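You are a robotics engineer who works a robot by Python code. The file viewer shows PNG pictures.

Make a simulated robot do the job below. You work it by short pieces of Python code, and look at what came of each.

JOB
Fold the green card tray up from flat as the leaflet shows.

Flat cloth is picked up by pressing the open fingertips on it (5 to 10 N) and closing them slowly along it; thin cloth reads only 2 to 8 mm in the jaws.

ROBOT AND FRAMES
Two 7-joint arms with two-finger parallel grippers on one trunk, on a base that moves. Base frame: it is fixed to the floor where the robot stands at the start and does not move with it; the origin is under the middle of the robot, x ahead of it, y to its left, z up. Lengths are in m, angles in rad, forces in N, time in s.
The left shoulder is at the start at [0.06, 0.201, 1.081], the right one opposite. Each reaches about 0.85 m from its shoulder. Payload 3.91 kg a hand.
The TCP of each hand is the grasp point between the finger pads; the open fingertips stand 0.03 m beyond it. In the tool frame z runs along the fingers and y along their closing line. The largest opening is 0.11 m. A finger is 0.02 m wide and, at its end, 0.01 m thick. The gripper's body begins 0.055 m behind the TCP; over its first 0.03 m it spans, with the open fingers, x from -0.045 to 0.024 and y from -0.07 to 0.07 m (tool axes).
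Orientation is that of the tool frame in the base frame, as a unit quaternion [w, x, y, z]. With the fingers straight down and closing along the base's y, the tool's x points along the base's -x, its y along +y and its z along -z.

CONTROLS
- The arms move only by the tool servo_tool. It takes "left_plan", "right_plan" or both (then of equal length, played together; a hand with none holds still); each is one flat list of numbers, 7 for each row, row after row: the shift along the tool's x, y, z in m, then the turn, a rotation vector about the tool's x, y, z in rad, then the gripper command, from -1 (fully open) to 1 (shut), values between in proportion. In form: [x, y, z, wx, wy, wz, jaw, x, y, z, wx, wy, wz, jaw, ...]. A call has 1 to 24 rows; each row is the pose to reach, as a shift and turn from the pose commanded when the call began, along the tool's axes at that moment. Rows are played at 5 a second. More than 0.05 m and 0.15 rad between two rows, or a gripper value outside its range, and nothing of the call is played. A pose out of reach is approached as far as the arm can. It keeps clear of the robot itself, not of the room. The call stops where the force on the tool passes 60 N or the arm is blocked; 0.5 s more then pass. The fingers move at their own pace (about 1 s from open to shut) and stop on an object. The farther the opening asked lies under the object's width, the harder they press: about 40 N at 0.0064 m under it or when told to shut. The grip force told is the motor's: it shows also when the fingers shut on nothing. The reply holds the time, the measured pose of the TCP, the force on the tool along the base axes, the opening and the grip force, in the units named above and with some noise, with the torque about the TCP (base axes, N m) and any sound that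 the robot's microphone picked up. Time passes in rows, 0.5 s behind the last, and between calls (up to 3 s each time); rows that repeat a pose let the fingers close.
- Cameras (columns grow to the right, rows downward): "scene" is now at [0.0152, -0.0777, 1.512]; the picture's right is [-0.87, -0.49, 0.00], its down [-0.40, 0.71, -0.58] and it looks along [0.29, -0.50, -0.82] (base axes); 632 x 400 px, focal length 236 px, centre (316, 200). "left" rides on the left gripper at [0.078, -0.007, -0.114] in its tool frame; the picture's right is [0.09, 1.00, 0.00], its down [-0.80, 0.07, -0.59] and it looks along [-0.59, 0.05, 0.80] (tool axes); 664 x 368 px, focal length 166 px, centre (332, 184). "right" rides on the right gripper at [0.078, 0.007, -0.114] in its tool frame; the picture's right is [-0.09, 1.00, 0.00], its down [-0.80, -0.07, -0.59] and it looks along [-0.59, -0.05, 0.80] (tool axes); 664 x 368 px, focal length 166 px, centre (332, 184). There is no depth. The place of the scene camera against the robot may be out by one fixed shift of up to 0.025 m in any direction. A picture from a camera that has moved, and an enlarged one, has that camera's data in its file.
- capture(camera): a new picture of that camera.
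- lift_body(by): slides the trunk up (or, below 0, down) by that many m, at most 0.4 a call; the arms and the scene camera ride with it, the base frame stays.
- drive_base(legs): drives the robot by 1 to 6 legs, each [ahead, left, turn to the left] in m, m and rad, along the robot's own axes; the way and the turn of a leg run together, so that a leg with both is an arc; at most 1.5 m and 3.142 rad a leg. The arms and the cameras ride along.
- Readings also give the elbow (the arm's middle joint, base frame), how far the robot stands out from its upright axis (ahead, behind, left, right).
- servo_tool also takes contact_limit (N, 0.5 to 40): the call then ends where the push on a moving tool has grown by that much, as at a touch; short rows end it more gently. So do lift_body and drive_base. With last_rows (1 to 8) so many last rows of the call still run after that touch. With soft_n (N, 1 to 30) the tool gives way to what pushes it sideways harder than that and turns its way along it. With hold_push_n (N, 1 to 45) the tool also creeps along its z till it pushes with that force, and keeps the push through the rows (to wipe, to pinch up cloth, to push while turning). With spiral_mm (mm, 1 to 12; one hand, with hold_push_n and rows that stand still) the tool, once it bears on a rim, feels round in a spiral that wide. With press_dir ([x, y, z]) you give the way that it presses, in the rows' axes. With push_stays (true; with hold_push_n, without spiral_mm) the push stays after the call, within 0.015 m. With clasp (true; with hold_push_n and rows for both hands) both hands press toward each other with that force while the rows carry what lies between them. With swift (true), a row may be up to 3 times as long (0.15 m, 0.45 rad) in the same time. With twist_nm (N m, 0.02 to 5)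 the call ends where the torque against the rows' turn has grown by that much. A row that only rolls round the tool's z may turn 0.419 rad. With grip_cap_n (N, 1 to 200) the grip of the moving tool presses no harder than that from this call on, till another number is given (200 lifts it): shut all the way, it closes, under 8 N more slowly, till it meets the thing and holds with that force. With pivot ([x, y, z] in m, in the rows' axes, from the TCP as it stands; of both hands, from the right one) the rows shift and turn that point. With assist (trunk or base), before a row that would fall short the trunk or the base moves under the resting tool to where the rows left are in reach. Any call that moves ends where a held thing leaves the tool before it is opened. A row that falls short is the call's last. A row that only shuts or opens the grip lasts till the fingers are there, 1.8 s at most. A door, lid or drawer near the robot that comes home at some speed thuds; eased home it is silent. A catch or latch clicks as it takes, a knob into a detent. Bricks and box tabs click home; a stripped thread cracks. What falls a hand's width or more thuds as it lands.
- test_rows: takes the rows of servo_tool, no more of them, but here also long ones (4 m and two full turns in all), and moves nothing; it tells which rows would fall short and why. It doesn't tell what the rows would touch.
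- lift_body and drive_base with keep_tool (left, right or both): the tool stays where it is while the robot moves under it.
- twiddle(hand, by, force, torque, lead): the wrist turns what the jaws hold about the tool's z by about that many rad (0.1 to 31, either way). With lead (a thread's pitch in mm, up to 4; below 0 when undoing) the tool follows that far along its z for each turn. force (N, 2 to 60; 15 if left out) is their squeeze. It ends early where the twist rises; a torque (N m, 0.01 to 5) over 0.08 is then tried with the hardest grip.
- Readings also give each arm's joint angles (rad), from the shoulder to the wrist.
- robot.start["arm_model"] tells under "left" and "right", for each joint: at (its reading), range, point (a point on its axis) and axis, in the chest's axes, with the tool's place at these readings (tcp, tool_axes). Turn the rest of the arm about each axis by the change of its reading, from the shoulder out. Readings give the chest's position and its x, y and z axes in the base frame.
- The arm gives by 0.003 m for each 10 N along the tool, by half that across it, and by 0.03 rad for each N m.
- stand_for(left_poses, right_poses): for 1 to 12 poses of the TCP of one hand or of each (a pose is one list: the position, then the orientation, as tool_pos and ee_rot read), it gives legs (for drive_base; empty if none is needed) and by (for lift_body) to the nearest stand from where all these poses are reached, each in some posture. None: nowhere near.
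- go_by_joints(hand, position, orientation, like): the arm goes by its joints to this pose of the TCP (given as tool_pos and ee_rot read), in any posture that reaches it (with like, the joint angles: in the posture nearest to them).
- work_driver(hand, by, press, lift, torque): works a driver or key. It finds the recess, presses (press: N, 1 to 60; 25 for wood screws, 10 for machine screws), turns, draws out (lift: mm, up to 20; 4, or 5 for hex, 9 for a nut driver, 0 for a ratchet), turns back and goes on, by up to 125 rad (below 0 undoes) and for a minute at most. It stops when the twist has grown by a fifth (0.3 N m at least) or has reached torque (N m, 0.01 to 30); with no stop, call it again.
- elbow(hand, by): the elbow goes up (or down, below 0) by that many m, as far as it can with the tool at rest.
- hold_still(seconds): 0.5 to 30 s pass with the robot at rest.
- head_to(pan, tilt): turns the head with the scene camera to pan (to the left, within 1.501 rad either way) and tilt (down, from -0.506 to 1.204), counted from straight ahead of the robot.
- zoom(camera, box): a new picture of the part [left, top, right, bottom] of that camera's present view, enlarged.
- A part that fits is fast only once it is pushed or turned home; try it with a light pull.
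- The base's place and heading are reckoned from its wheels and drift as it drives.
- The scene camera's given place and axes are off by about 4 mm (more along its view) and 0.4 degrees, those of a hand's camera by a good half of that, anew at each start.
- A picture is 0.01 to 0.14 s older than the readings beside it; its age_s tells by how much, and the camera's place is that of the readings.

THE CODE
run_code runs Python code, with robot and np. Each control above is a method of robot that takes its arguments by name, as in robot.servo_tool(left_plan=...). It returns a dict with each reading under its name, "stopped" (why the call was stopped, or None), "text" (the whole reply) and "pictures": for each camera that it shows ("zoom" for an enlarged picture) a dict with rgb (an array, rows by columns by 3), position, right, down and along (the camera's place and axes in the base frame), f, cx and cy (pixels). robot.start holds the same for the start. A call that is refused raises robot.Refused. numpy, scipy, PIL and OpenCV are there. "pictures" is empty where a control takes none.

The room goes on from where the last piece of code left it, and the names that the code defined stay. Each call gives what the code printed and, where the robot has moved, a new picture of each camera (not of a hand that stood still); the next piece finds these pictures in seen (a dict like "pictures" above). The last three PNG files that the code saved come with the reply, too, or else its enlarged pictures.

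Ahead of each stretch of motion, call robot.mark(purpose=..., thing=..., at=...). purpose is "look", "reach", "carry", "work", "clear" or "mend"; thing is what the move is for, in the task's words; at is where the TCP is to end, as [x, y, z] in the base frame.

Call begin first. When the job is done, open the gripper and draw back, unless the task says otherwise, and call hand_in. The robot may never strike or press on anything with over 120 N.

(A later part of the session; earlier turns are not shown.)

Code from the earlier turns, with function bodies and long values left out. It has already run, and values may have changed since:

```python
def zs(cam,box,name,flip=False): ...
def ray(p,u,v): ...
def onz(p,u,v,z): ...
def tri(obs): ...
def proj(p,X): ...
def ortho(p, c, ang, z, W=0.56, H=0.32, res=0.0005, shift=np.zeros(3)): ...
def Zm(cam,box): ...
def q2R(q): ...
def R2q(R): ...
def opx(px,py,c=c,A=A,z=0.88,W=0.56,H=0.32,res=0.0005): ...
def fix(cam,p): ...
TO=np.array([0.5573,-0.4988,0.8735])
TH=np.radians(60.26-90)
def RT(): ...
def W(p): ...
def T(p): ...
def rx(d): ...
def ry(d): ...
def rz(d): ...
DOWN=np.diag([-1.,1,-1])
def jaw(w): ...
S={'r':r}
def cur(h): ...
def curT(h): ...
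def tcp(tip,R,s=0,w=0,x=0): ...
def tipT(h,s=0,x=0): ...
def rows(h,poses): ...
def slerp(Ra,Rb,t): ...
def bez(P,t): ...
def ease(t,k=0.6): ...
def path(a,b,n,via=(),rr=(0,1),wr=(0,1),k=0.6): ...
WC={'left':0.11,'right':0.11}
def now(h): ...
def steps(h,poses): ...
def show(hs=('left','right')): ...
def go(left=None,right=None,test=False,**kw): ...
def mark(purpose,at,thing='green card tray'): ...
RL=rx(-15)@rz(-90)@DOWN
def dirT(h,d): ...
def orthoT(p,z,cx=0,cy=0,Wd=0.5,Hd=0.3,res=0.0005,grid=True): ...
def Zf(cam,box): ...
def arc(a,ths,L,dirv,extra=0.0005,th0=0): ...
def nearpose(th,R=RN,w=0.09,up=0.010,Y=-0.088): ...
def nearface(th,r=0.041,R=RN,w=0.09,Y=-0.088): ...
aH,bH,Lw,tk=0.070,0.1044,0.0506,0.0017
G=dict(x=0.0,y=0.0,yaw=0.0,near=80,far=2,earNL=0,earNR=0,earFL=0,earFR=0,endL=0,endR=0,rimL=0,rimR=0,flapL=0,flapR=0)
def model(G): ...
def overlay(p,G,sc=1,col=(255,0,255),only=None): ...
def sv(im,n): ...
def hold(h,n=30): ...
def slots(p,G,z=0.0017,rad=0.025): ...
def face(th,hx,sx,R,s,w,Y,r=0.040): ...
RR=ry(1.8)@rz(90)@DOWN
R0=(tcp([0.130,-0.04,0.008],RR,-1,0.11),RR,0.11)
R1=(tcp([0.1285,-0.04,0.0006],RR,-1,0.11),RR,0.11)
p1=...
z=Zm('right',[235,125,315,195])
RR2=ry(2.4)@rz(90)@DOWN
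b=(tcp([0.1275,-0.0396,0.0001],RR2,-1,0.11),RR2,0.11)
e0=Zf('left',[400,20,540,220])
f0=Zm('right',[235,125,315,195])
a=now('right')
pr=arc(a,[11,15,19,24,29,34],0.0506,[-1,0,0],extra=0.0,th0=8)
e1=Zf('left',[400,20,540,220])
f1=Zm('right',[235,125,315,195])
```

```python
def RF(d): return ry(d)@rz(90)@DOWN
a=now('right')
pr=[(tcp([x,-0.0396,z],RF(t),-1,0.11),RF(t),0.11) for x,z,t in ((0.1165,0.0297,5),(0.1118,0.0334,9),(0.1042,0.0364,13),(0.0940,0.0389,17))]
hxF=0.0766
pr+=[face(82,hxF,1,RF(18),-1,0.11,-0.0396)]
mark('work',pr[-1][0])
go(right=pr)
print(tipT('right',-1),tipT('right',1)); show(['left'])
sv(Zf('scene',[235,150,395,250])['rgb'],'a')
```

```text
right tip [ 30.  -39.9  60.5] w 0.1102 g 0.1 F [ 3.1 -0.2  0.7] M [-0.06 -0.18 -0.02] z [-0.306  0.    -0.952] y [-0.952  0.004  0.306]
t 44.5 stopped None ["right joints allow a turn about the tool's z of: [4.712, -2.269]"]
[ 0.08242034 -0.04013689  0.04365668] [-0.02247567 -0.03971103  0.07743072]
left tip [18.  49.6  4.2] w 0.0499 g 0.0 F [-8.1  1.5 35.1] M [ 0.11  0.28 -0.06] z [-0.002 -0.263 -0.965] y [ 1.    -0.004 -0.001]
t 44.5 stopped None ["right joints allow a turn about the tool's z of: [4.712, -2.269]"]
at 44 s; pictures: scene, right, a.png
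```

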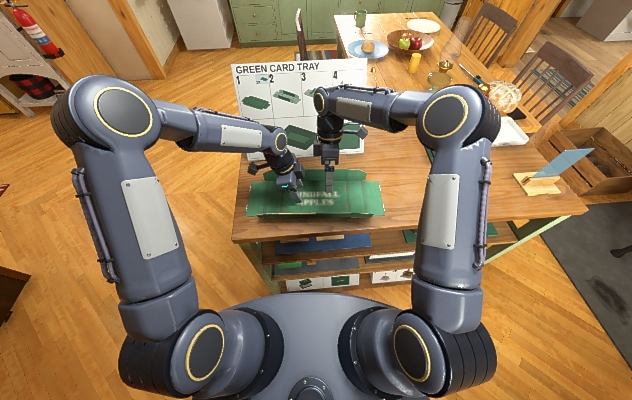

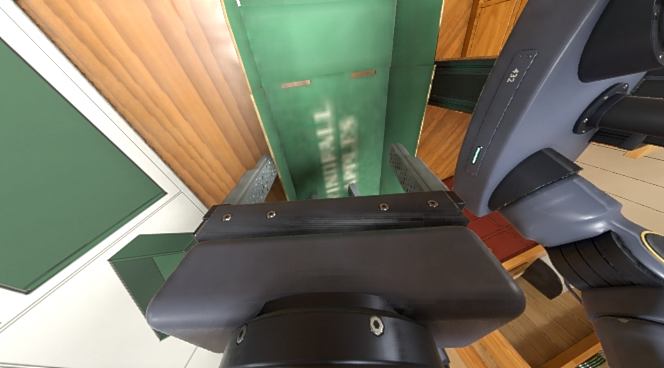

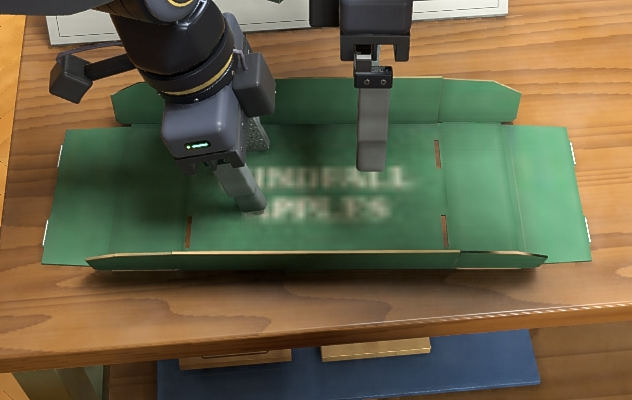

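```python
a=now('left')
mark('work',a[0])
go(left=[(a[0]+np.array([-0.001*min(i,3),0,0]),a[1],w) for i,w in enumerate((0.05,0.05,0.035,0.02,0.004,0.002,0.002))],hold_push_n=12,press_dir=dirT('left',[0,0,-1]),push_stays=True)
show(['right'])
zl=Zf('left',[150,0,520,220]); zr=Zf('right',[200,0,460,200])
print(slots(zl,G),slots(zr,G))
G['far']=85
sv(overlay(zl,dict(G,x=0.0008,yaw=0),1),'a'); sv(overlay(zr,G,1),'b')
```

```text
left tip [17.5 49.3  3.1] w 0.0002 g 31.2 F [ 0.6  0.2 10.3] M [ 0.04 -0.01  0.  ] z [ 0.006 -0.258 -0.966] y [1.    0.004 0.006]
t 46.4 stopped None ["left joints allow a turn about the tool's z of: [2.443, -5.061]"]
right tip [ 30.3 -39.8  60.2] w 0.1102 g 0.0 F [ 1.3 -0.2 -0.6] M [-0.02 -0.08 -0.03] z [-0.312  0.001 -0.95 ] y [-0.95   0.004  0.312]
t 46.4 stopped None ["left joints allow a turn about the tool's z of: [2.443, -5.061]"]
{'slotL1': (np.float64(0.0307), np.float64(0.1017), np.float64(0.029)), 'slotL-1': (np.float64(-0.0436), np.float64(0.1055), np.float64(0.0292))} {'slotR1': (np.float64(0.023), np.float64(-0.0993), np.float64(0.0288)), 'slotR-1': (np.float64(-0.0511), np.float64(-0.0959), np.float64(0.0286))}
at 46 s; pictures: scene, left, a.png, b.png
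```

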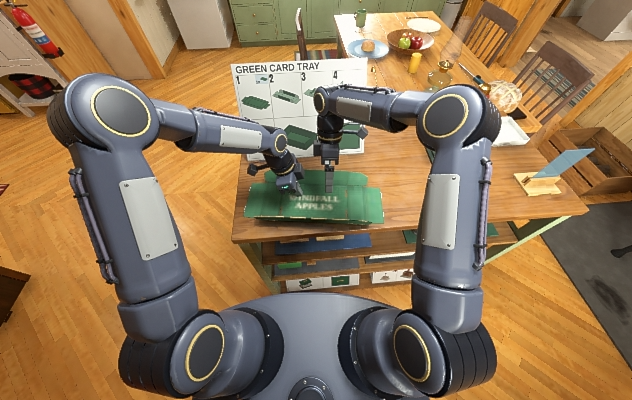

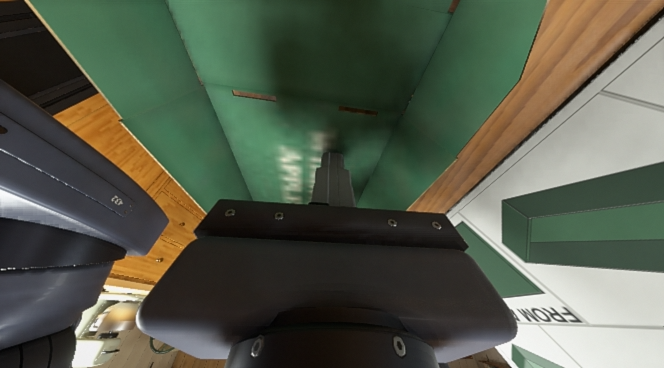

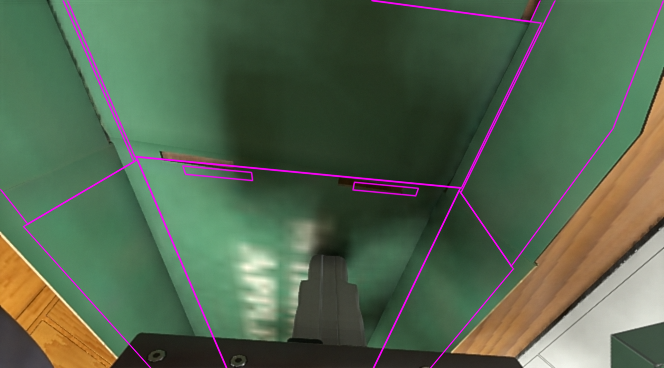

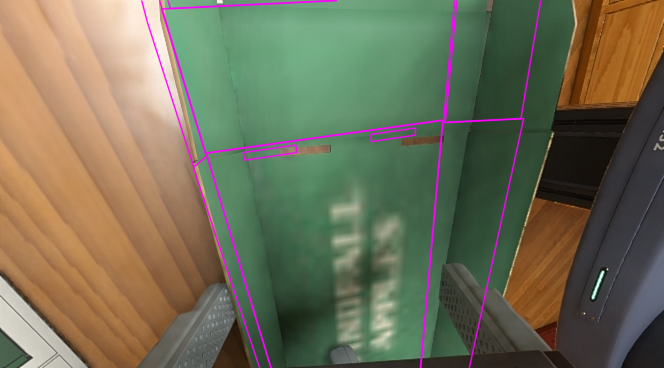

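```python
def recentre(x,y,yaw):
    global TO,TH
    TO=W([x,y,0]); TH=TH+np.radians(yaw); G.update(x=0,y=0,yaw=0)
recentre(-0.009,0.003,-3.0)
print(tipT('right',-1),tipT('left'))
a=now('left'); b=now('right')
L3=(tcp([-0.021,0.05,0.010],RL),RL,0.05)
up=(a[0]+np.array([0,0,0.014]),a[1],0.004)
pl=[a,a]+[up]+path(up,L3,6,via=[L3[0]+np.array([0.01,0,0.012])],wr=(0,0.6))
Rb=(tcp([0.112,-0.045,0.033],RF(18),-1,0.11),RF(18),0.11)
pr=path(b,Rb,3); pr+=[Rb]*(len(pl)-3)
mark('mend',L3[0])
go(left=pl,right=pr)
a=now('left')
go(left=[(a[0]-np.array([0,0,0.001]),a[1],0.05)]*5,hold_push_n=30,press_dir=dirT('left',[0,0,-1]),push_stays=True)
zl=Zf('left',[150,0,520,220]); zr=Zf('right',[200,0,560,200])
print(slots(zl,G),slots(zr,G))
G['far']=45
sv(overlay(zl,dict(G,x=-0.003),1),'a'); sv(overlay(zr,G,1),'b')
```

```text
[ 0.09380042 -0.03815603  0.04299277] [0.02399158 0.04766029 0.0031163 ]
left tip [-21.8  50.9   5.8] w 0.0503 g 0.1 F [-0.3 -0.5 -0.3] M [-0.02 -0.    0.  ] z [-0.002 -0.256 -0.967] y [ 1.     0.002 -0.002]
right tip [ 57.9 -45.2  50.4] w 0.1102 g 0.0 F [-0.1 -0.1 -0.1] M [-0.02  0.03  0.02] z [-0.308  0.005 -0.951] y [-0.951  0.004  0.308]
t 49.3 stopped None ["left joints allow a turn about the tool's z of: [2.443, -5.236]", "right joints allow a turn about the tool's z of: [4.712, -2.269]"]
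left tip [-22.9  51.3   3.6] w 0.0504 g 0.1 F [-4.5  2.2 29.6] M [0.15 0.08 0.01] z [ 0.002 -0.258 -0.966] y [1.    0.002 0.001]
t 50.4 stopped None ["left joints allow a turn about the tool's z of: [2.443, -5.236]"]
{'slotL1': (np.float64(0.0333), np.float64(0.1002), np.float64(0.0288)), 'slotL-1': (np.float64(-0.041), np.float64(0.0998), np.float64(0.0294))} {'slotR1': (np.float64(0.0377), np.float64(-0.0996), np.float64(0.0284)), 'slotR-1': (np.float64(-0.0357), np.float64(-0.1), np.float64(0.028))}
at 50 s; pictures: scene, right, left, a.png, b.png
```

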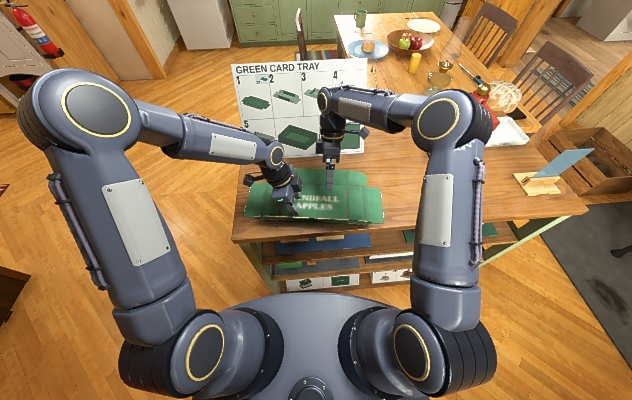

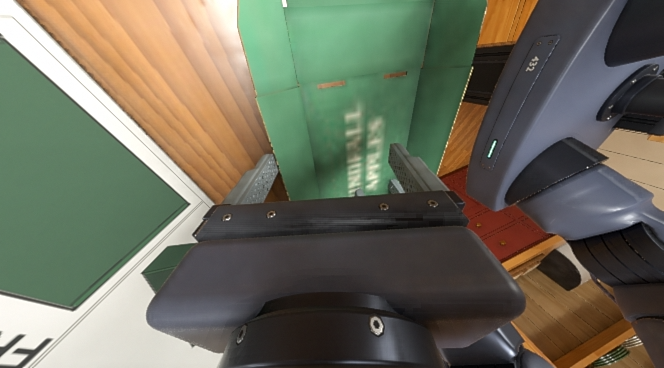

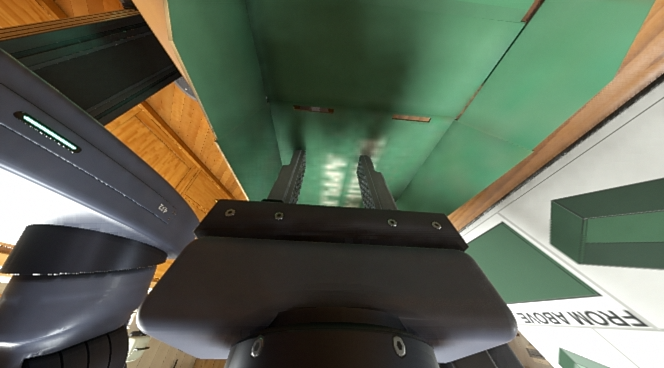

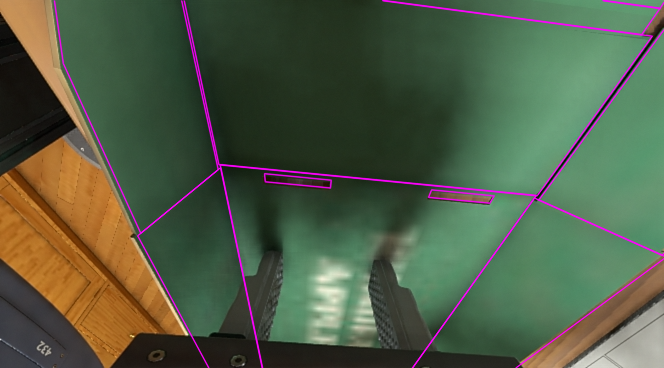

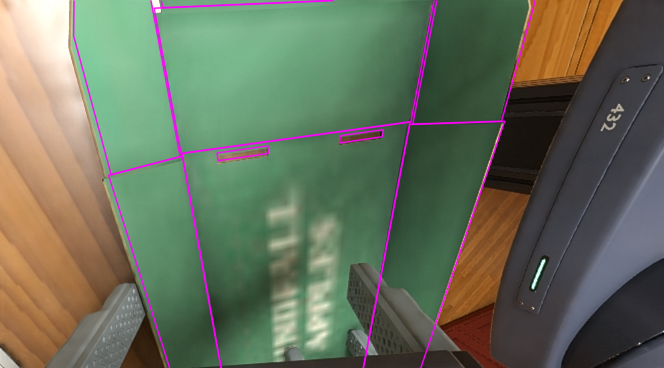

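```python
hxF=0.0708
pr=[(tcp([0.099,-0.046,0.035],RF(18),-1,0.11),RF(18),0.11)]+[face(t,hxF,1,RF(18),-1,0.11,-0.047) for t in (70,87,104,120,134,144,150,150,150)]
mark('work',pr[-1][0])
go(right=pr); show(['left'])
c1=Zf('right',[200,0,460,200])
go(right=[face(t,hxF,1,RF(18),-1,0.11,-0.047) for t in (140,124,106,88,72,64)])
zl=Zf('left',[150,0,620,260]); zr=Zf('right',[200,0,560,200])
print(slots(zl,G),slots(zr,G))
G['far']=75
sv(overlay(zl,dict(G,x=-0.003),1),'a'); sv(overlay(zr,G,1),'b'); sv(overlay(c1,dict(G,far=145),1),'c')
```

```text
right tip [-14.4 -47.6  42.1] w 0.1102 g 0.0 F [ 2.9 -0.3  5.8] M [ 0.02 -0.35 -0.02] z [-0.297 -0.007 -0.955] y [-0.955  0.001  0.297]
t 52.5 stopped None ["right joints allow a turn about the tool's z of: [4.887, -2.443]"]
left tip [-22.7  51.2   3.6] w 0.0504 g 0.2 F [-5.1  2.4 29.5] M [ 0.12  0.11 -0.02] z [ 0.002 -0.258 -0.966] y [1.    0.002 0.001]
t 52.5 stopped None ["right joints allow a turn about the tool's z of: [4.887, -2.443]"]
right tip [ 37.  -46.2  49.9] w 0.1102 g 0.0 F [ 0.8 -0.7  0.3] M [ 0.04 -0.    0.  ] z [-0.326  0.    -0.945] y [-0.945 -0.001  0.326]
t 54.3 stopped None ["right joints allow a turn about the tool's z of: [4.712, -2.269]"]
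{'slotL1': (np.float64(0.0335), np.float64(0.1001), np.float64(0.0288)), 'slotL-1': (np.float64(-0.0406), np.float64(0.0997), np.float64(0.0294))} {'slotR1': (np.float64(0.0361), np.float64(-0.1019), np.float64(0.0288)), 'slotR-1': (np.float64(-0.0379), np.float64(-0.1023), np.float64(0.0284))}
at 54 s; pictures: scene, right, a.png, b.png, c.png
```

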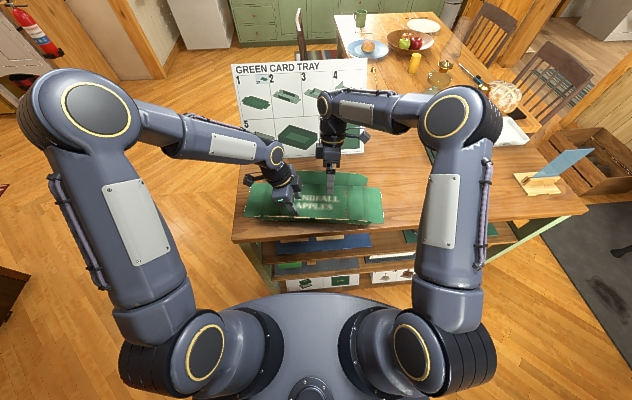

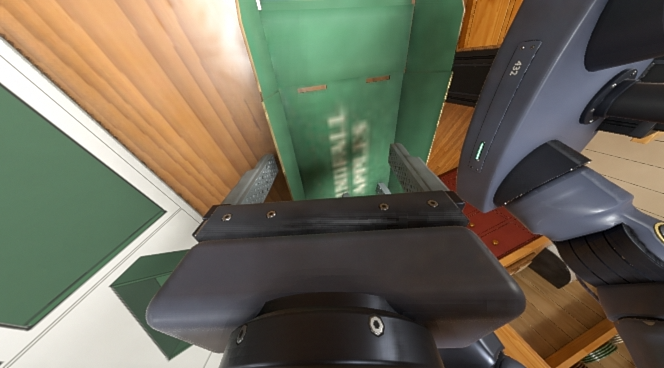

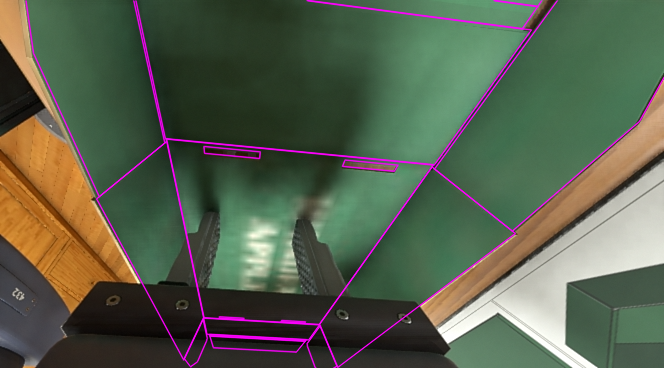

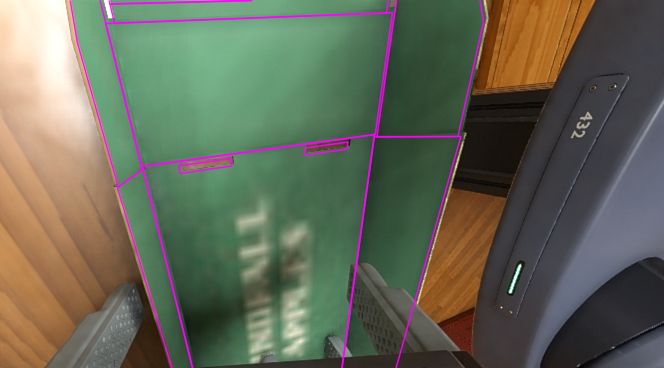

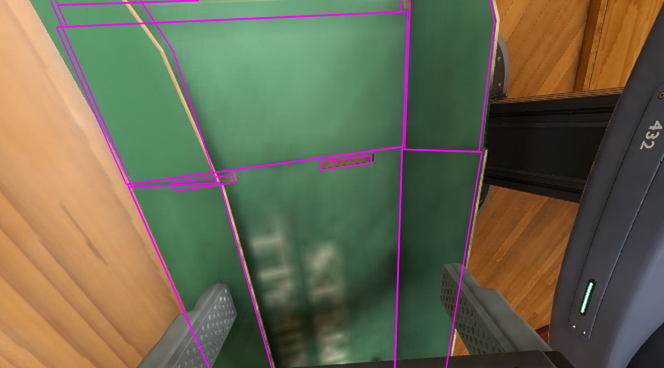

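```python
G.update(far=74,near=74)
def earpose(u,sx,sy,R,s,w=0.11,p=0.042,q=0.020,thw=74,gap=0.0,off=(0,0)):
    uu=np.radians(u); t=np.radians(thw+8*min(0,np.cos(uu)))
    d=np.array([sx*np.cos(t),0,np.sin(t)]); n=np.array([-sx*np.sin(t),0,np.cos(t)]); Y=np.array([0,sy,0.])
    h=tk/2+0.01*abs(np.sin(uu))+0.005*abs(np.cos(uu))+gap
    a_=p*np.cos(uu)+h*np.sin(uu); b_=p*np.sin(uu)-h*np.cos(uu)+0.005   # pad face
    tip=np.array([sx*0.070+off[0],sy*0.1032+off[1],tk/2])+q*d+a_*Y+b_*n
    return (tcp(tip,R,s,w),R,w)
def tips(ps):
    for p in ps: print((p[0]+p[1]@np.array([0,p[2]/2,0.03])).round(3),(p[0]+p[1]@np.array([0,-p[2]/2,0.03])).round(3))
E0=earpose(0,1,-1,RF(21),-1,gap=0.006)
a=now('right')
pr=path(a,E0,5,via=[a[0]+np.array([0.004,-0.05,-0.002])],k=0.3)+[earpose(u,1,-1,RF(21),-1) for u in (12,30,50,72,94,116,136,153,165,168)]
tips(pr); go(right=pr,test=True)
```

```text
[-0.014 -0.063  0.067] [ 0.09  -0.063  0.031]
[-0.014 -0.085  0.066] [ 0.089 -0.085  0.029]
[-0.015 -0.107  0.064] [ 0.088 -0.107  0.026]
[-0.018 -0.128  0.061] [ 0.085 -0.128  0.022]
[-0.021 -0.145  0.058] [ 0.082 -0.145  0.018]
[-0.033 -0.146  0.061] [ 0.07  -0.146  0.022]
[-0.044 -0.145  0.064] [ 0.059 -0.145  0.025]
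[-0.056 -0.139  0.068] [ 0.047 -0.139  0.028]
[-0.067 -0.128  0.071] [ 0.036 -0.128  0.031]
[-0.073 -0.111  0.073] [ 0.03  -0.111  0.034]
[-0.071 -0.096  0.075] [ 0.031 -0.096  0.036]
[-0.065 -0.081  0.075] [ 0.038 -0.081  0.035]
[-0.055 -0.07   0.072] [ 0.048 -0.07   0.032]
[-0.046 -0.065  0.068] [ 0.056 -0.065  0.029]
[-0.044 -0.064  0.067] [ 0.059 -0.064  0.028]
[(np.float64(0.0229), np.float64(0.007))]
every row is in reach
at 54 s; pictures: scene
```

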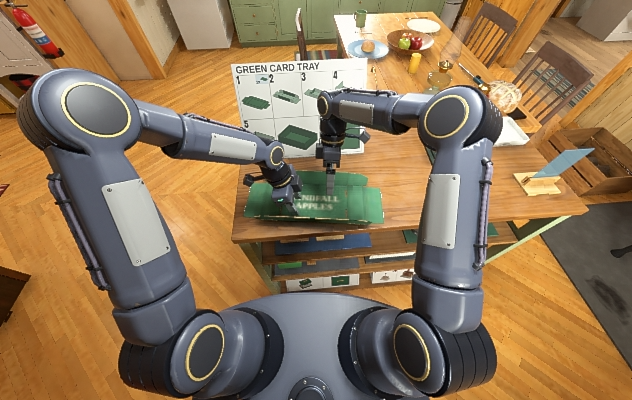

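```python
mark('work',pr[-1][0])
go(right=pr); show(['left'])
c1=Zf('right',[200,0,460,200]); s1=Zf('scene',[300,150,400,240])
go(right=[earpose(u,1,-1,RF(21),-1) for u in (150,126,102,80,62)])
zr=Zf('right',[200,0,460,200]); s2=Zf('scene',[300,150,400,240])
G['earFR']=85
sv(np.vstack([overlay(c1,dict(G,earFR=168,far=68)),overlay(zr,G)]),'a'); sv(np.vstack([s1['rgb'],s2['rgb']]),'b')
```

```text
right tip [  5.9 -64.3  47.6] w 0.1102 g 0.2 F [-0.5 -0.8  0.3] M [ 0.    0.01 -0.02] z [-0.357 -0.001 -0.934] y [-0.934 -0.004  0.357]
t 57.5 stopped None ["right joints allow a turn about the tool's z of: [4.887, -2.443]"]
left tip [-22.6  51.2   3.6] w 0.0504 g 0.1 F [-5.   2.2 28.7] M [ 0.14  0.1  -0.04] z [ 0.002 -0.258 -0.966] y [1.    0.002 0.001]
t 57.5 stopped None ["right joints allow a turn about the tool's z of: [4.887, -2.443]"]
right tip [ -11.2 -133.1   50. ] w 0.1102 g 0.1 F [-0.5  0.2 -0.1] M [ 0.04  0.   -0.02] z [-0.357  0.003 -0.934] y [-0.934  0.004  0.357]
t 59.0 stopped None ["right joints allow a turn about the tool's z of: [5.236, -2.443]"]
at 59 s; pictures: scene, right, a.png, b.png
```

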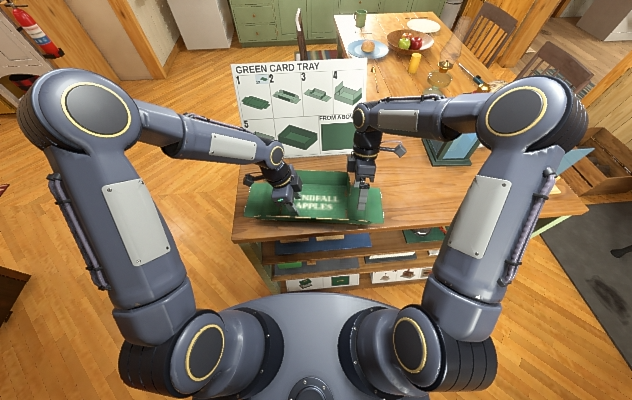

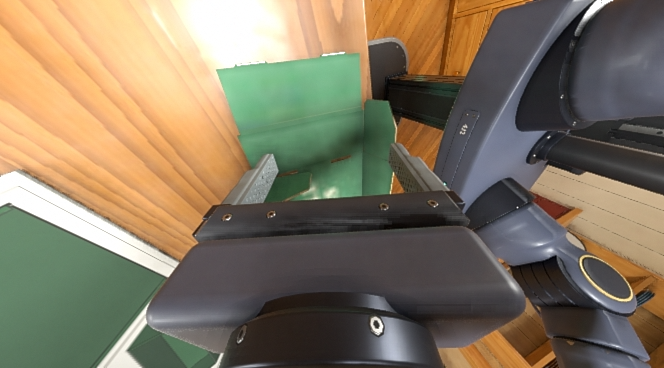

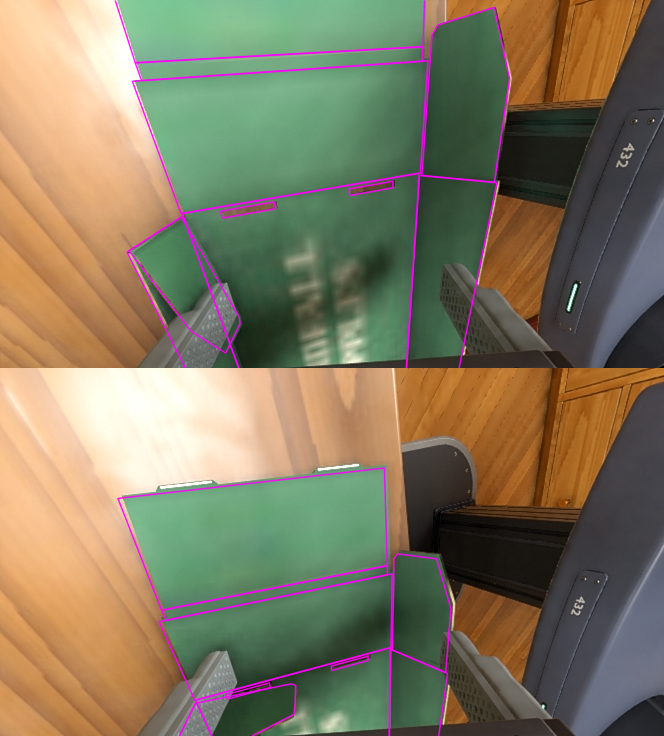

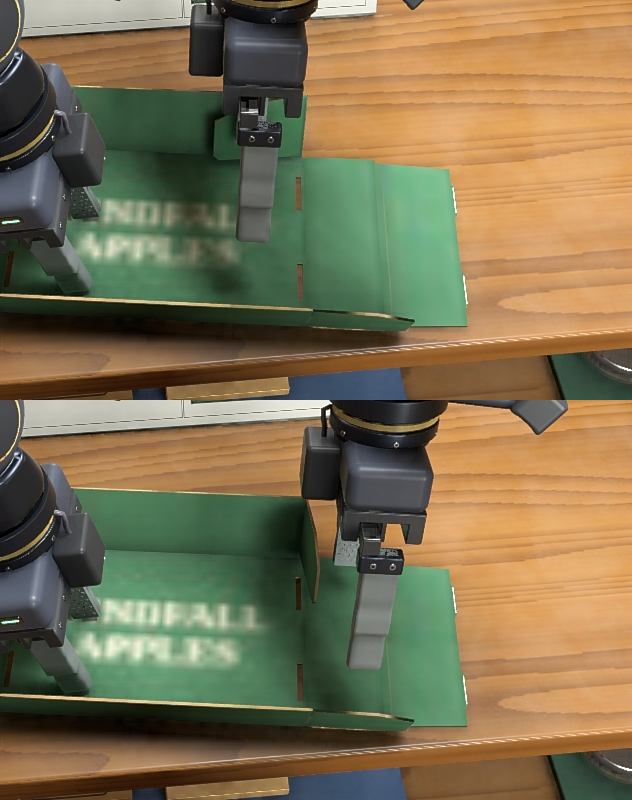

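```python
def tippath(h,s,tipB,RB,n,via=(),w=0.11,rr=(0,1),k=0.5,w0=None):
    tA=tipT(h,s); RA=curT(h)[1]; w0=WC[h] if w0 is None else w0
    return [(tcp(p,R,s,ww),R,ww) for p,R,ww in path((tA,RA,w0),(np.asarray(tipB,float),RB,w),n,via=via,rr=rr,k=k)]
def tipof(p,s): return p[0]+p[1]@np.array([0,s*p[2]/2,0.03])
E0=earpose(0,-1,-1,RF(-21),1,gap=0.007)
pr=tippath('right',1,tipof(E0,1),RF(-21),7,via=[(-0.105,-0.14,0.085),(-0.100,-0.145,0.04)],rr=(0,0.95))+[earpose(u,-1,-1,RF(-21),1) for u in (12,30,50,72,94,116,136,153,165,168)]
tips(pr[:8]); go(right=pr,test=True)
```

```text
[-0.074 -0.135  0.073] [ 0.032 -0.135  0.043]
[-0.086 -0.138  0.071] [ 0.023 -0.138  0.054]
[-0.093 -0.14   0.064] [ 0.017 -0.141  0.059]
[-0.095 -0.143  0.051] [ 0.014 -0.143  0.06 ]
[-0.093 -0.144  0.037] [ 0.015 -0.144  0.059]
[-0.088 -0.145  0.025] [ 0.017 -0.145  0.058]
[-0.083 -0.145  0.018] [ 0.02  -0.145  0.057]
[-0.07  -0.146  0.022] [ 0.033 -0.146  0.061]
[(np.float64(0.0172), np.float64(0.123))]
every row is in reach
at 59 s; pictures: scene
```

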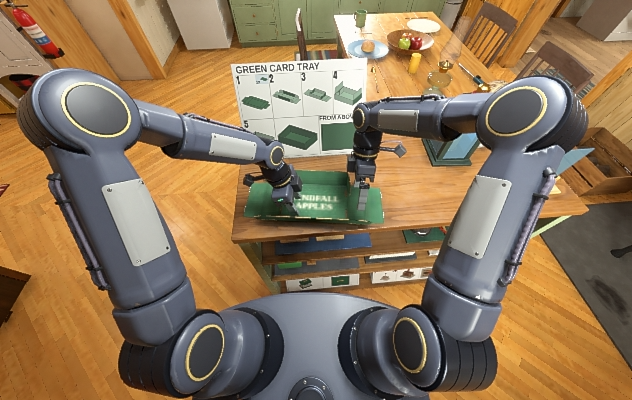

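```python
mark('work',pr[-1][0])
go(right=pr); show(['left'])
c1=Zf('right',[200,0,460,200])
RRh=rx(15)@rz(90)@DOWN
H=(tcp([0.0,-0.032,0.0075],RRh),RRh,0.05)
pr=tippath('right',1,tipof(H,1),RRh,9,via=[(-0.02,-0.066,0.04),(-0.022,-0.035,0.03)],w=0.05,rr=(0,0.85))
tips(pr)
go(right=pr,test=True)
sv(overlay(c1,dict(G,earNR=168,near=68)),'a')
```

```text
right tip [ -5.2 -63.7  47.1] w 0.1102 g 0.0 F [-0.1 -0.1  1.3] M [ 0.01  0.08 -0.01] z [ 0.354  0.003 -0.935] y [-0.935  0.006 -0.354]
t 63.1 stopped None ["right joints allow a turn about the tool's z of: [5.061, -2.967]"]
left tip [-22.6  51.1   3.6] w 0.0504 g 0.2 F [-3.6  1.6 27.7] M [ 0.11  0.19 -0.01] z [ 0.001 -0.258 -0.966] y [1.    0.    0.001]
t 63.1 stopped None ["right joints allow a turn about the tool's z of: [5.061, -2.967]"]
[-0.049 -0.063  0.03 ] [ 0.05  -0.064  0.063]
[-0.041 -0.062  0.032] [ 0.054 -0.063  0.059]
[-0.033 -0.058  0.033] [ 0.056 -0.06   0.053]
[-0.028 -0.053  0.032] [ 0.055 -0.054  0.046]
[-0.025 -0.047  0.029] [ 0.051 -0.047  0.038]
[-0.024 -0.04   0.024] [ 0.045 -0.041  0.029]
[-0.024 -0.036  0.018] [ 0.038 -0.036  0.02 ]
[-0.024 -0.033  0.012] [ 0.031 -0.033  0.012]
[-0.025 -0.032  0.008] [ 0.025 -0.032  0.008]
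[(np.float64(0.0089), np.float64(0.065))]
every row is in reach
at 63 s; pictures: scene, right, a.png
```

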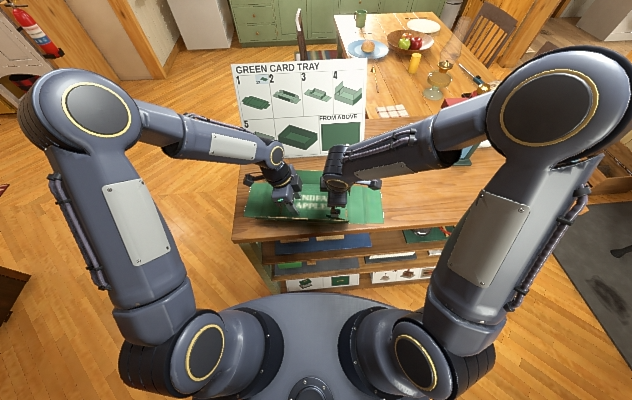

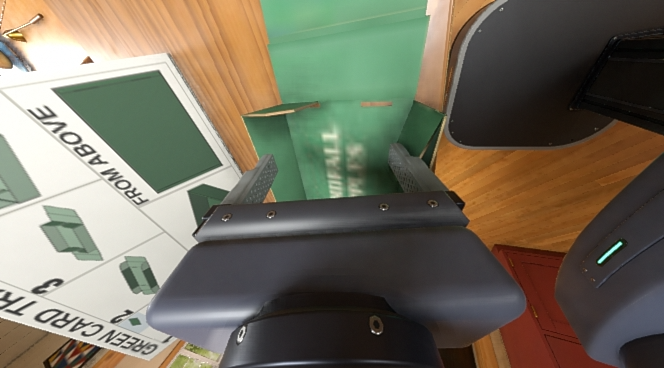

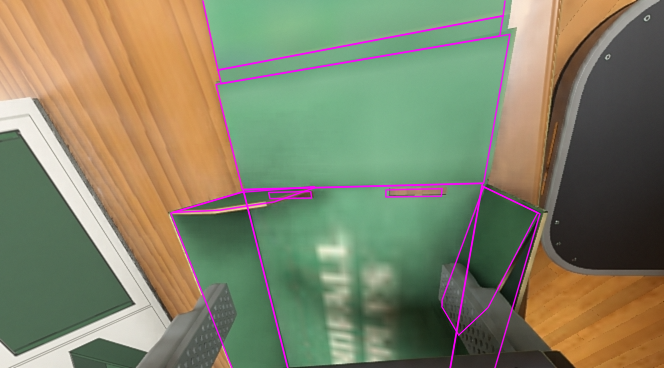

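```python
mark('work',H[0])
go(right=pr)
a=now('right')
go(right=[(a[0]-np.array([0,0,0.0015*min(i+1,2)]),a[1],0.05) for i in range(5)],hold_push_n=25,press_dir=dirT('right',[0,0,-1]),push_stays=True)
show(['left'])
zl=Zf('left',[150,0,620,260]); zr=Zf('right',[150,0,520,200])
print(slots(zl,G),slots(zr,G))
G['earNR']=85
sv(overlay(zr,G,2),'a')
def LF(d): return ry(d)@rz(-90)@DOWN
offL=(-0.0036,-0.0007)
E0=earpose(0,-1,1,LF(-21),-1,gap=0.007,off=offL)
pl=tippath('left',-1,tipof(E0,-1),LF(-21),10,via=[(-0.04,0.06,0.11),(-0.135,0.135,0.10)],rr=(0.1,0.85))
pl=[(p,R,w) for p,R,w in pl]
tips(pl); go(left=pl,test=True)
```

```text
right tip [ -1.6 -32.8   6.8] w 0.0499 g 0.1 F [ 0.6 -0.1 -0.8] M [ 0.02 -0.02  0.  ] z [ 0.008  0.251 -0.968] y [-1.    -0.003 -0.009]
t 65.2 stopped None ["right joints allow a turn about the tool's z of: [5.061, -2.618]"]
right tip [ -2.5 -32.1   4.4] w 0.05 g 0.3 F [-2.7 -2.2 23.1] M [-0.15  0.25 -0.01] z [ 0.     0.25  -0.968] y [-1.    -0.005 -0.002]
t 66.4 stopped None ["right joints allow a turn about the tool's z of: [5.061, -2.618]"]
left tip [-22.5  51.1   3.6] w 0.0504 g 0.1 F [-0.8  2.8 31.2] M [ 0.15  0.23 -0.07] z [ 0.002 -0.257 -0.966] y [1.    0.    0.002]
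t 66.4 stopped None ["right joints allow a turn about the tool's z of: [5.061, -2.618]"]
{'slotL1': (np.float64(0.0339), np.float64(0.0999), np.float64(0.0284)), 'slotL-1': (np.float64(-0.0404), np.float64(0.0996), np.float64(0.0294))} {'slotR-1': (np.float64(-0.0583), np.float64(-0.0774), np.float64(0.0272))}
[0.008 0.054 0.023] [-0.047  0.054  0.023]
[0.01  0.06  0.047] [-0.05   0.059  0.044]
[0.008 0.07  0.07 ] [-0.058  0.069  0.063]
[0.003 0.083 0.087] [-0.069  0.082  0.077]
[-0.004  0.099  0.097] [-0.082  0.098  0.081]
[-0.009  0.114  0.099] [-0.093  0.113  0.078]
[-0.011  0.127  0.094] [-0.1    0.126  0.066]
[-0.006  0.136  0.084] [-0.1    0.136  0.05 ]
[0.004 0.142 0.07 ] [-0.094  0.142  0.033]
[0.016 0.145 0.057] [-0.087  0.144  0.018]
[(np.float64(0.0237), np.float64(0.067))]
every row is in reach
at 66 s; pictures: scene, right, a.png
```

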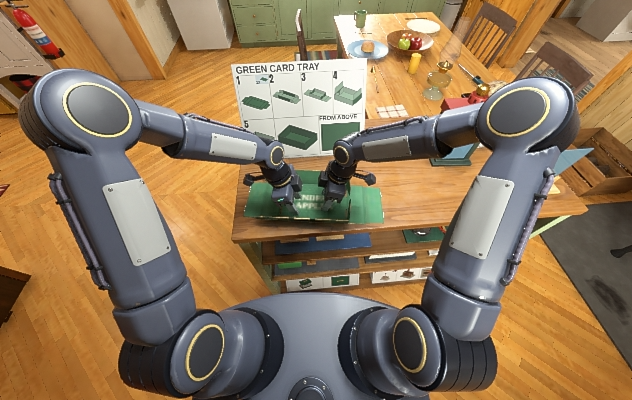

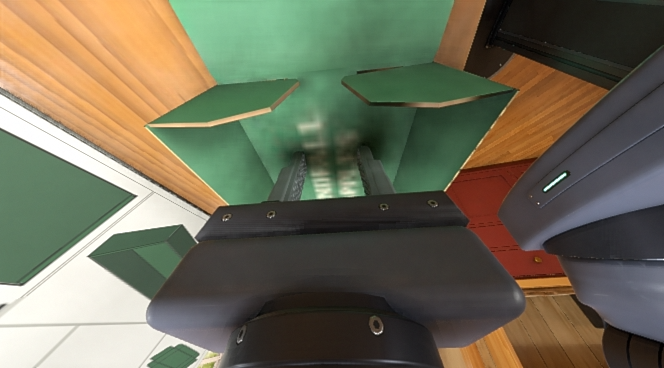

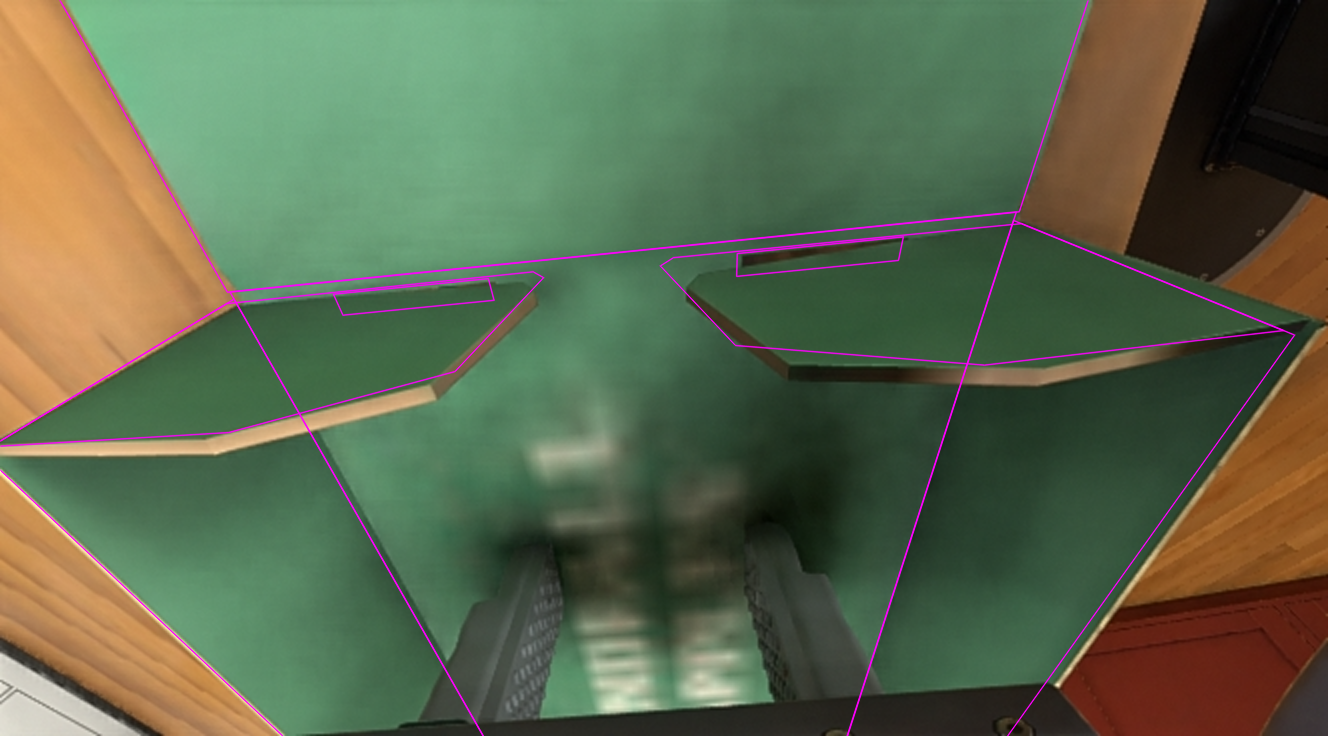

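```python
G['near']=72;G['far']=73
def unload(h,poses):
    F=RT().T@np.array(S['r'][h+'_contact_force'])
    d=F*np.array([0.0003,0.0003,0.00038])
    return [(p+d,R,w) for p,R,w in poses]
E0=earpose(0,-1,1,LF(-21),-1,gap=0.008,off=offL,thw=72)
pl=tippath('left',-1,tipof(E0,-1),LF(-21),10,via=[(-0.04,0.06,0.11),(-0.135,0.135,0.10)],rr=(0.1,0.85))
mark('reach',pl[-1][0])
go(left=unload('left',pl))
print(tipT('left',-1),tipof(E0,-1))
zl=Zf('left',[200,0,500,200]);sv(overlay(zl,dict(G,x=offL[0],y=offL[1])),'a')
```

```text
left tip [-36.1 144.5  37.6] w 0.11 g 0.1 F [0.5 0.3 0.1] M [-0.01  0.    0.04] z [ 0.351 -0.003 -0.937] y [0.937 0.002 0.351]
t 68.8 stopped None ["left joints allow a turn about the tool's z of: [2.618, -5.585]"]
[-0.0875774   0.14441655  0.01832412] [-0.08819719  0.1445      0.01713633]
at 69 s; pictures: scene, left, a.png
```

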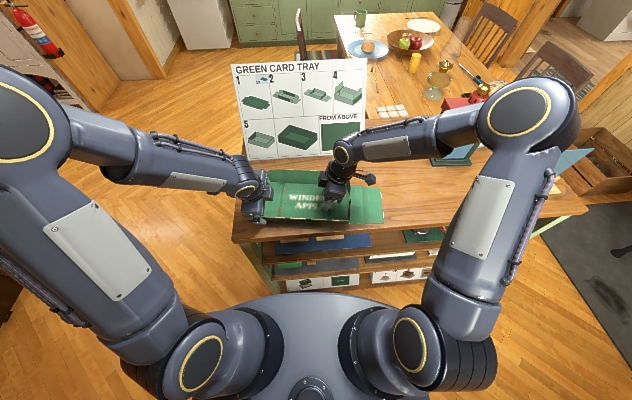

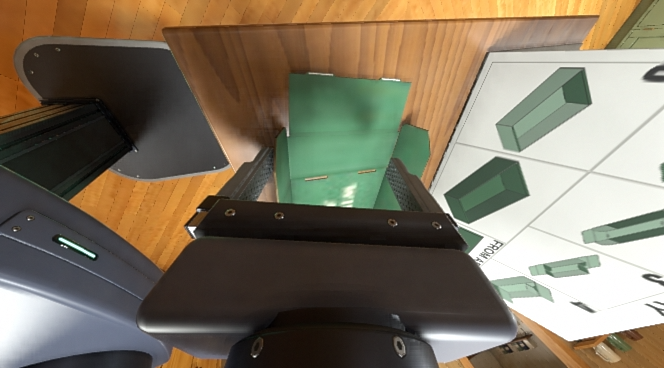

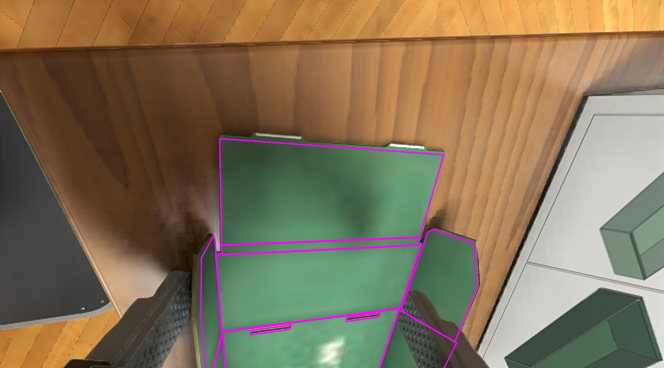

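```python
pl=[earpose(u,-1,1,LF(-21),-1,off=offL,thw=73) for u in (12,30,50,72,94,116,136,152,161,163,150,126,102,80,62)]
mark('work',pl[9][0])
go(left=pl)
E0=earpose(0,1,1,LF(21),1,gap=0.007,off=offL,thw=73)
pl=tippath('left',1,tipof(E0,1),LF(21),7,via=[(0.102,0.14,0.085),(0.097,0.145,0.04)],rr=(0,0.95))+[earpose(u,1,1,LF(21),1,off=offL,thw=73) for u in (12,30,50,72,94,116,136,152,161,163,150,126,102,80,62)]
tips(pl[:8]); go(left=pl,test=True)
G['earNL']=83
zl=Zf('left',[200,0,500,200]);sv(overlay(zl,dict(G,x=offL[0],y=offL[1])),'a')
sv(Zf('scene',[235,150,395,250])['rgb'],'b')
```

```text
left tip [  6.3 131.5  48.8] w 0.11 g 0.1 F [ 0.7 -0.5 -0.4] M [ 0.    0.   -0.02] z [ 0.358  0.006 -0.934] y [ 0.934 -0.001  0.358]
t 72.8 stopped None ["left joints allow a turn about the tool's z of: [2.618, -5.411]"]
[0.069 0.134 0.072] [-0.037  0.134  0.042]
[0.082 0.137 0.071] [-0.027  0.137  0.053]
[0.09  0.14  0.064] [-0.02   0.14   0.059]
[0.092 0.142 0.051] [-0.017  0.142  0.06 ]
[0.09  0.144 0.037] [-0.018  0.144  0.059]
[0.084 0.144 0.025] [-0.02   0.144  0.058]
[0.08  0.144 0.018] [-0.023  0.144  0.057]
[0.066 0.145 0.022] [-0.036  0.145  0.061]
[(np.float64(0.0202), np.float64(0.123))]
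every row is in reach
at 73 s; pictures: scene, left, a.png, b.png
```

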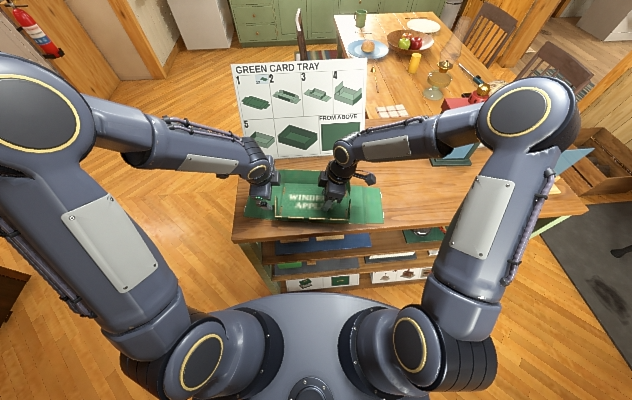

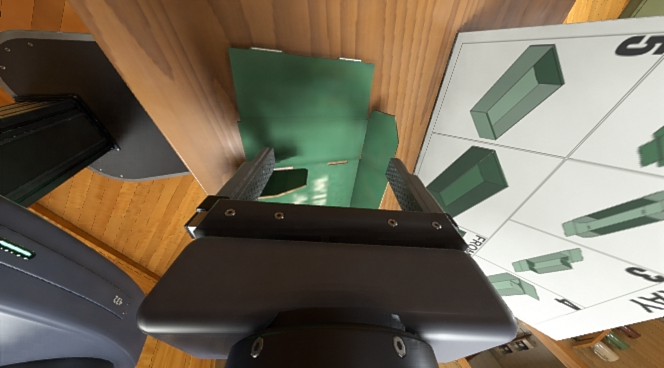

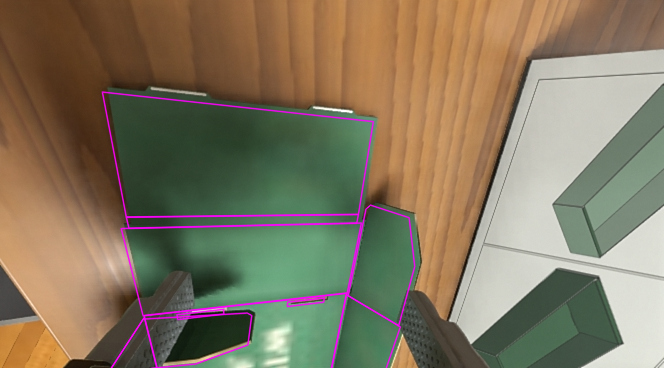

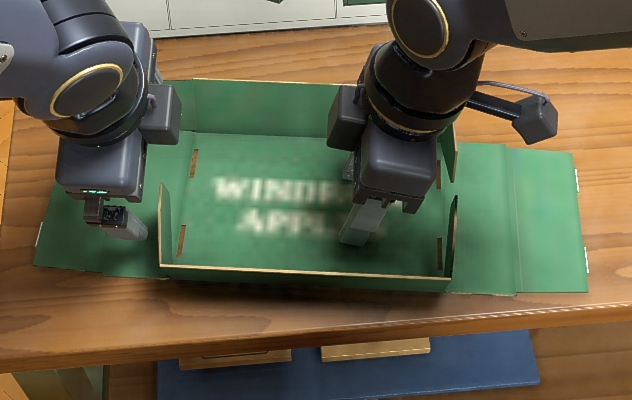

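```python
mark('work',pl[16][0])
go(left=pl); show(['right'])
G['earFL']=83
zl=Zf('left',[200,0,500,200]);sv(overlay(zl,dict(G,x=offL[0],y=offL[1]),2),'a')
sv(Zf('scene',[235,150,395,250])['rgb'],'b')
sv(orthoT(zl,0.0017,0,0.17,0.16,0.2,0.0002),'c')
```

```text
left tip [-13.5 134.9  50.3] w 0.11 g 0.0 F [ 0.3 -0.3  0.7] M [ 0.03  0.03 -0.01] z [-0.356 -0.002 -0.935] y [ 0.935 -0.008 -0.356]
t 77.7 stopped None ["left joints allow a turn about the tool's z of: [2.094, -5.236]"]
right tip [ -2.2 -31.9   4.5] w 0.05 g 0.4 F [-4.4 -3.3 23.5] M [-0.15  0.23  0.  ] z [-0.002  0.251 -0.968] y [-1.    -0.006 -0.   ]
t 77.7 stopped None ["left joints allow a turn about the tool's z of: [2.094, -5.236]"]
at 78 s; pictures: scene, left, a.png, b.png, c.png
```

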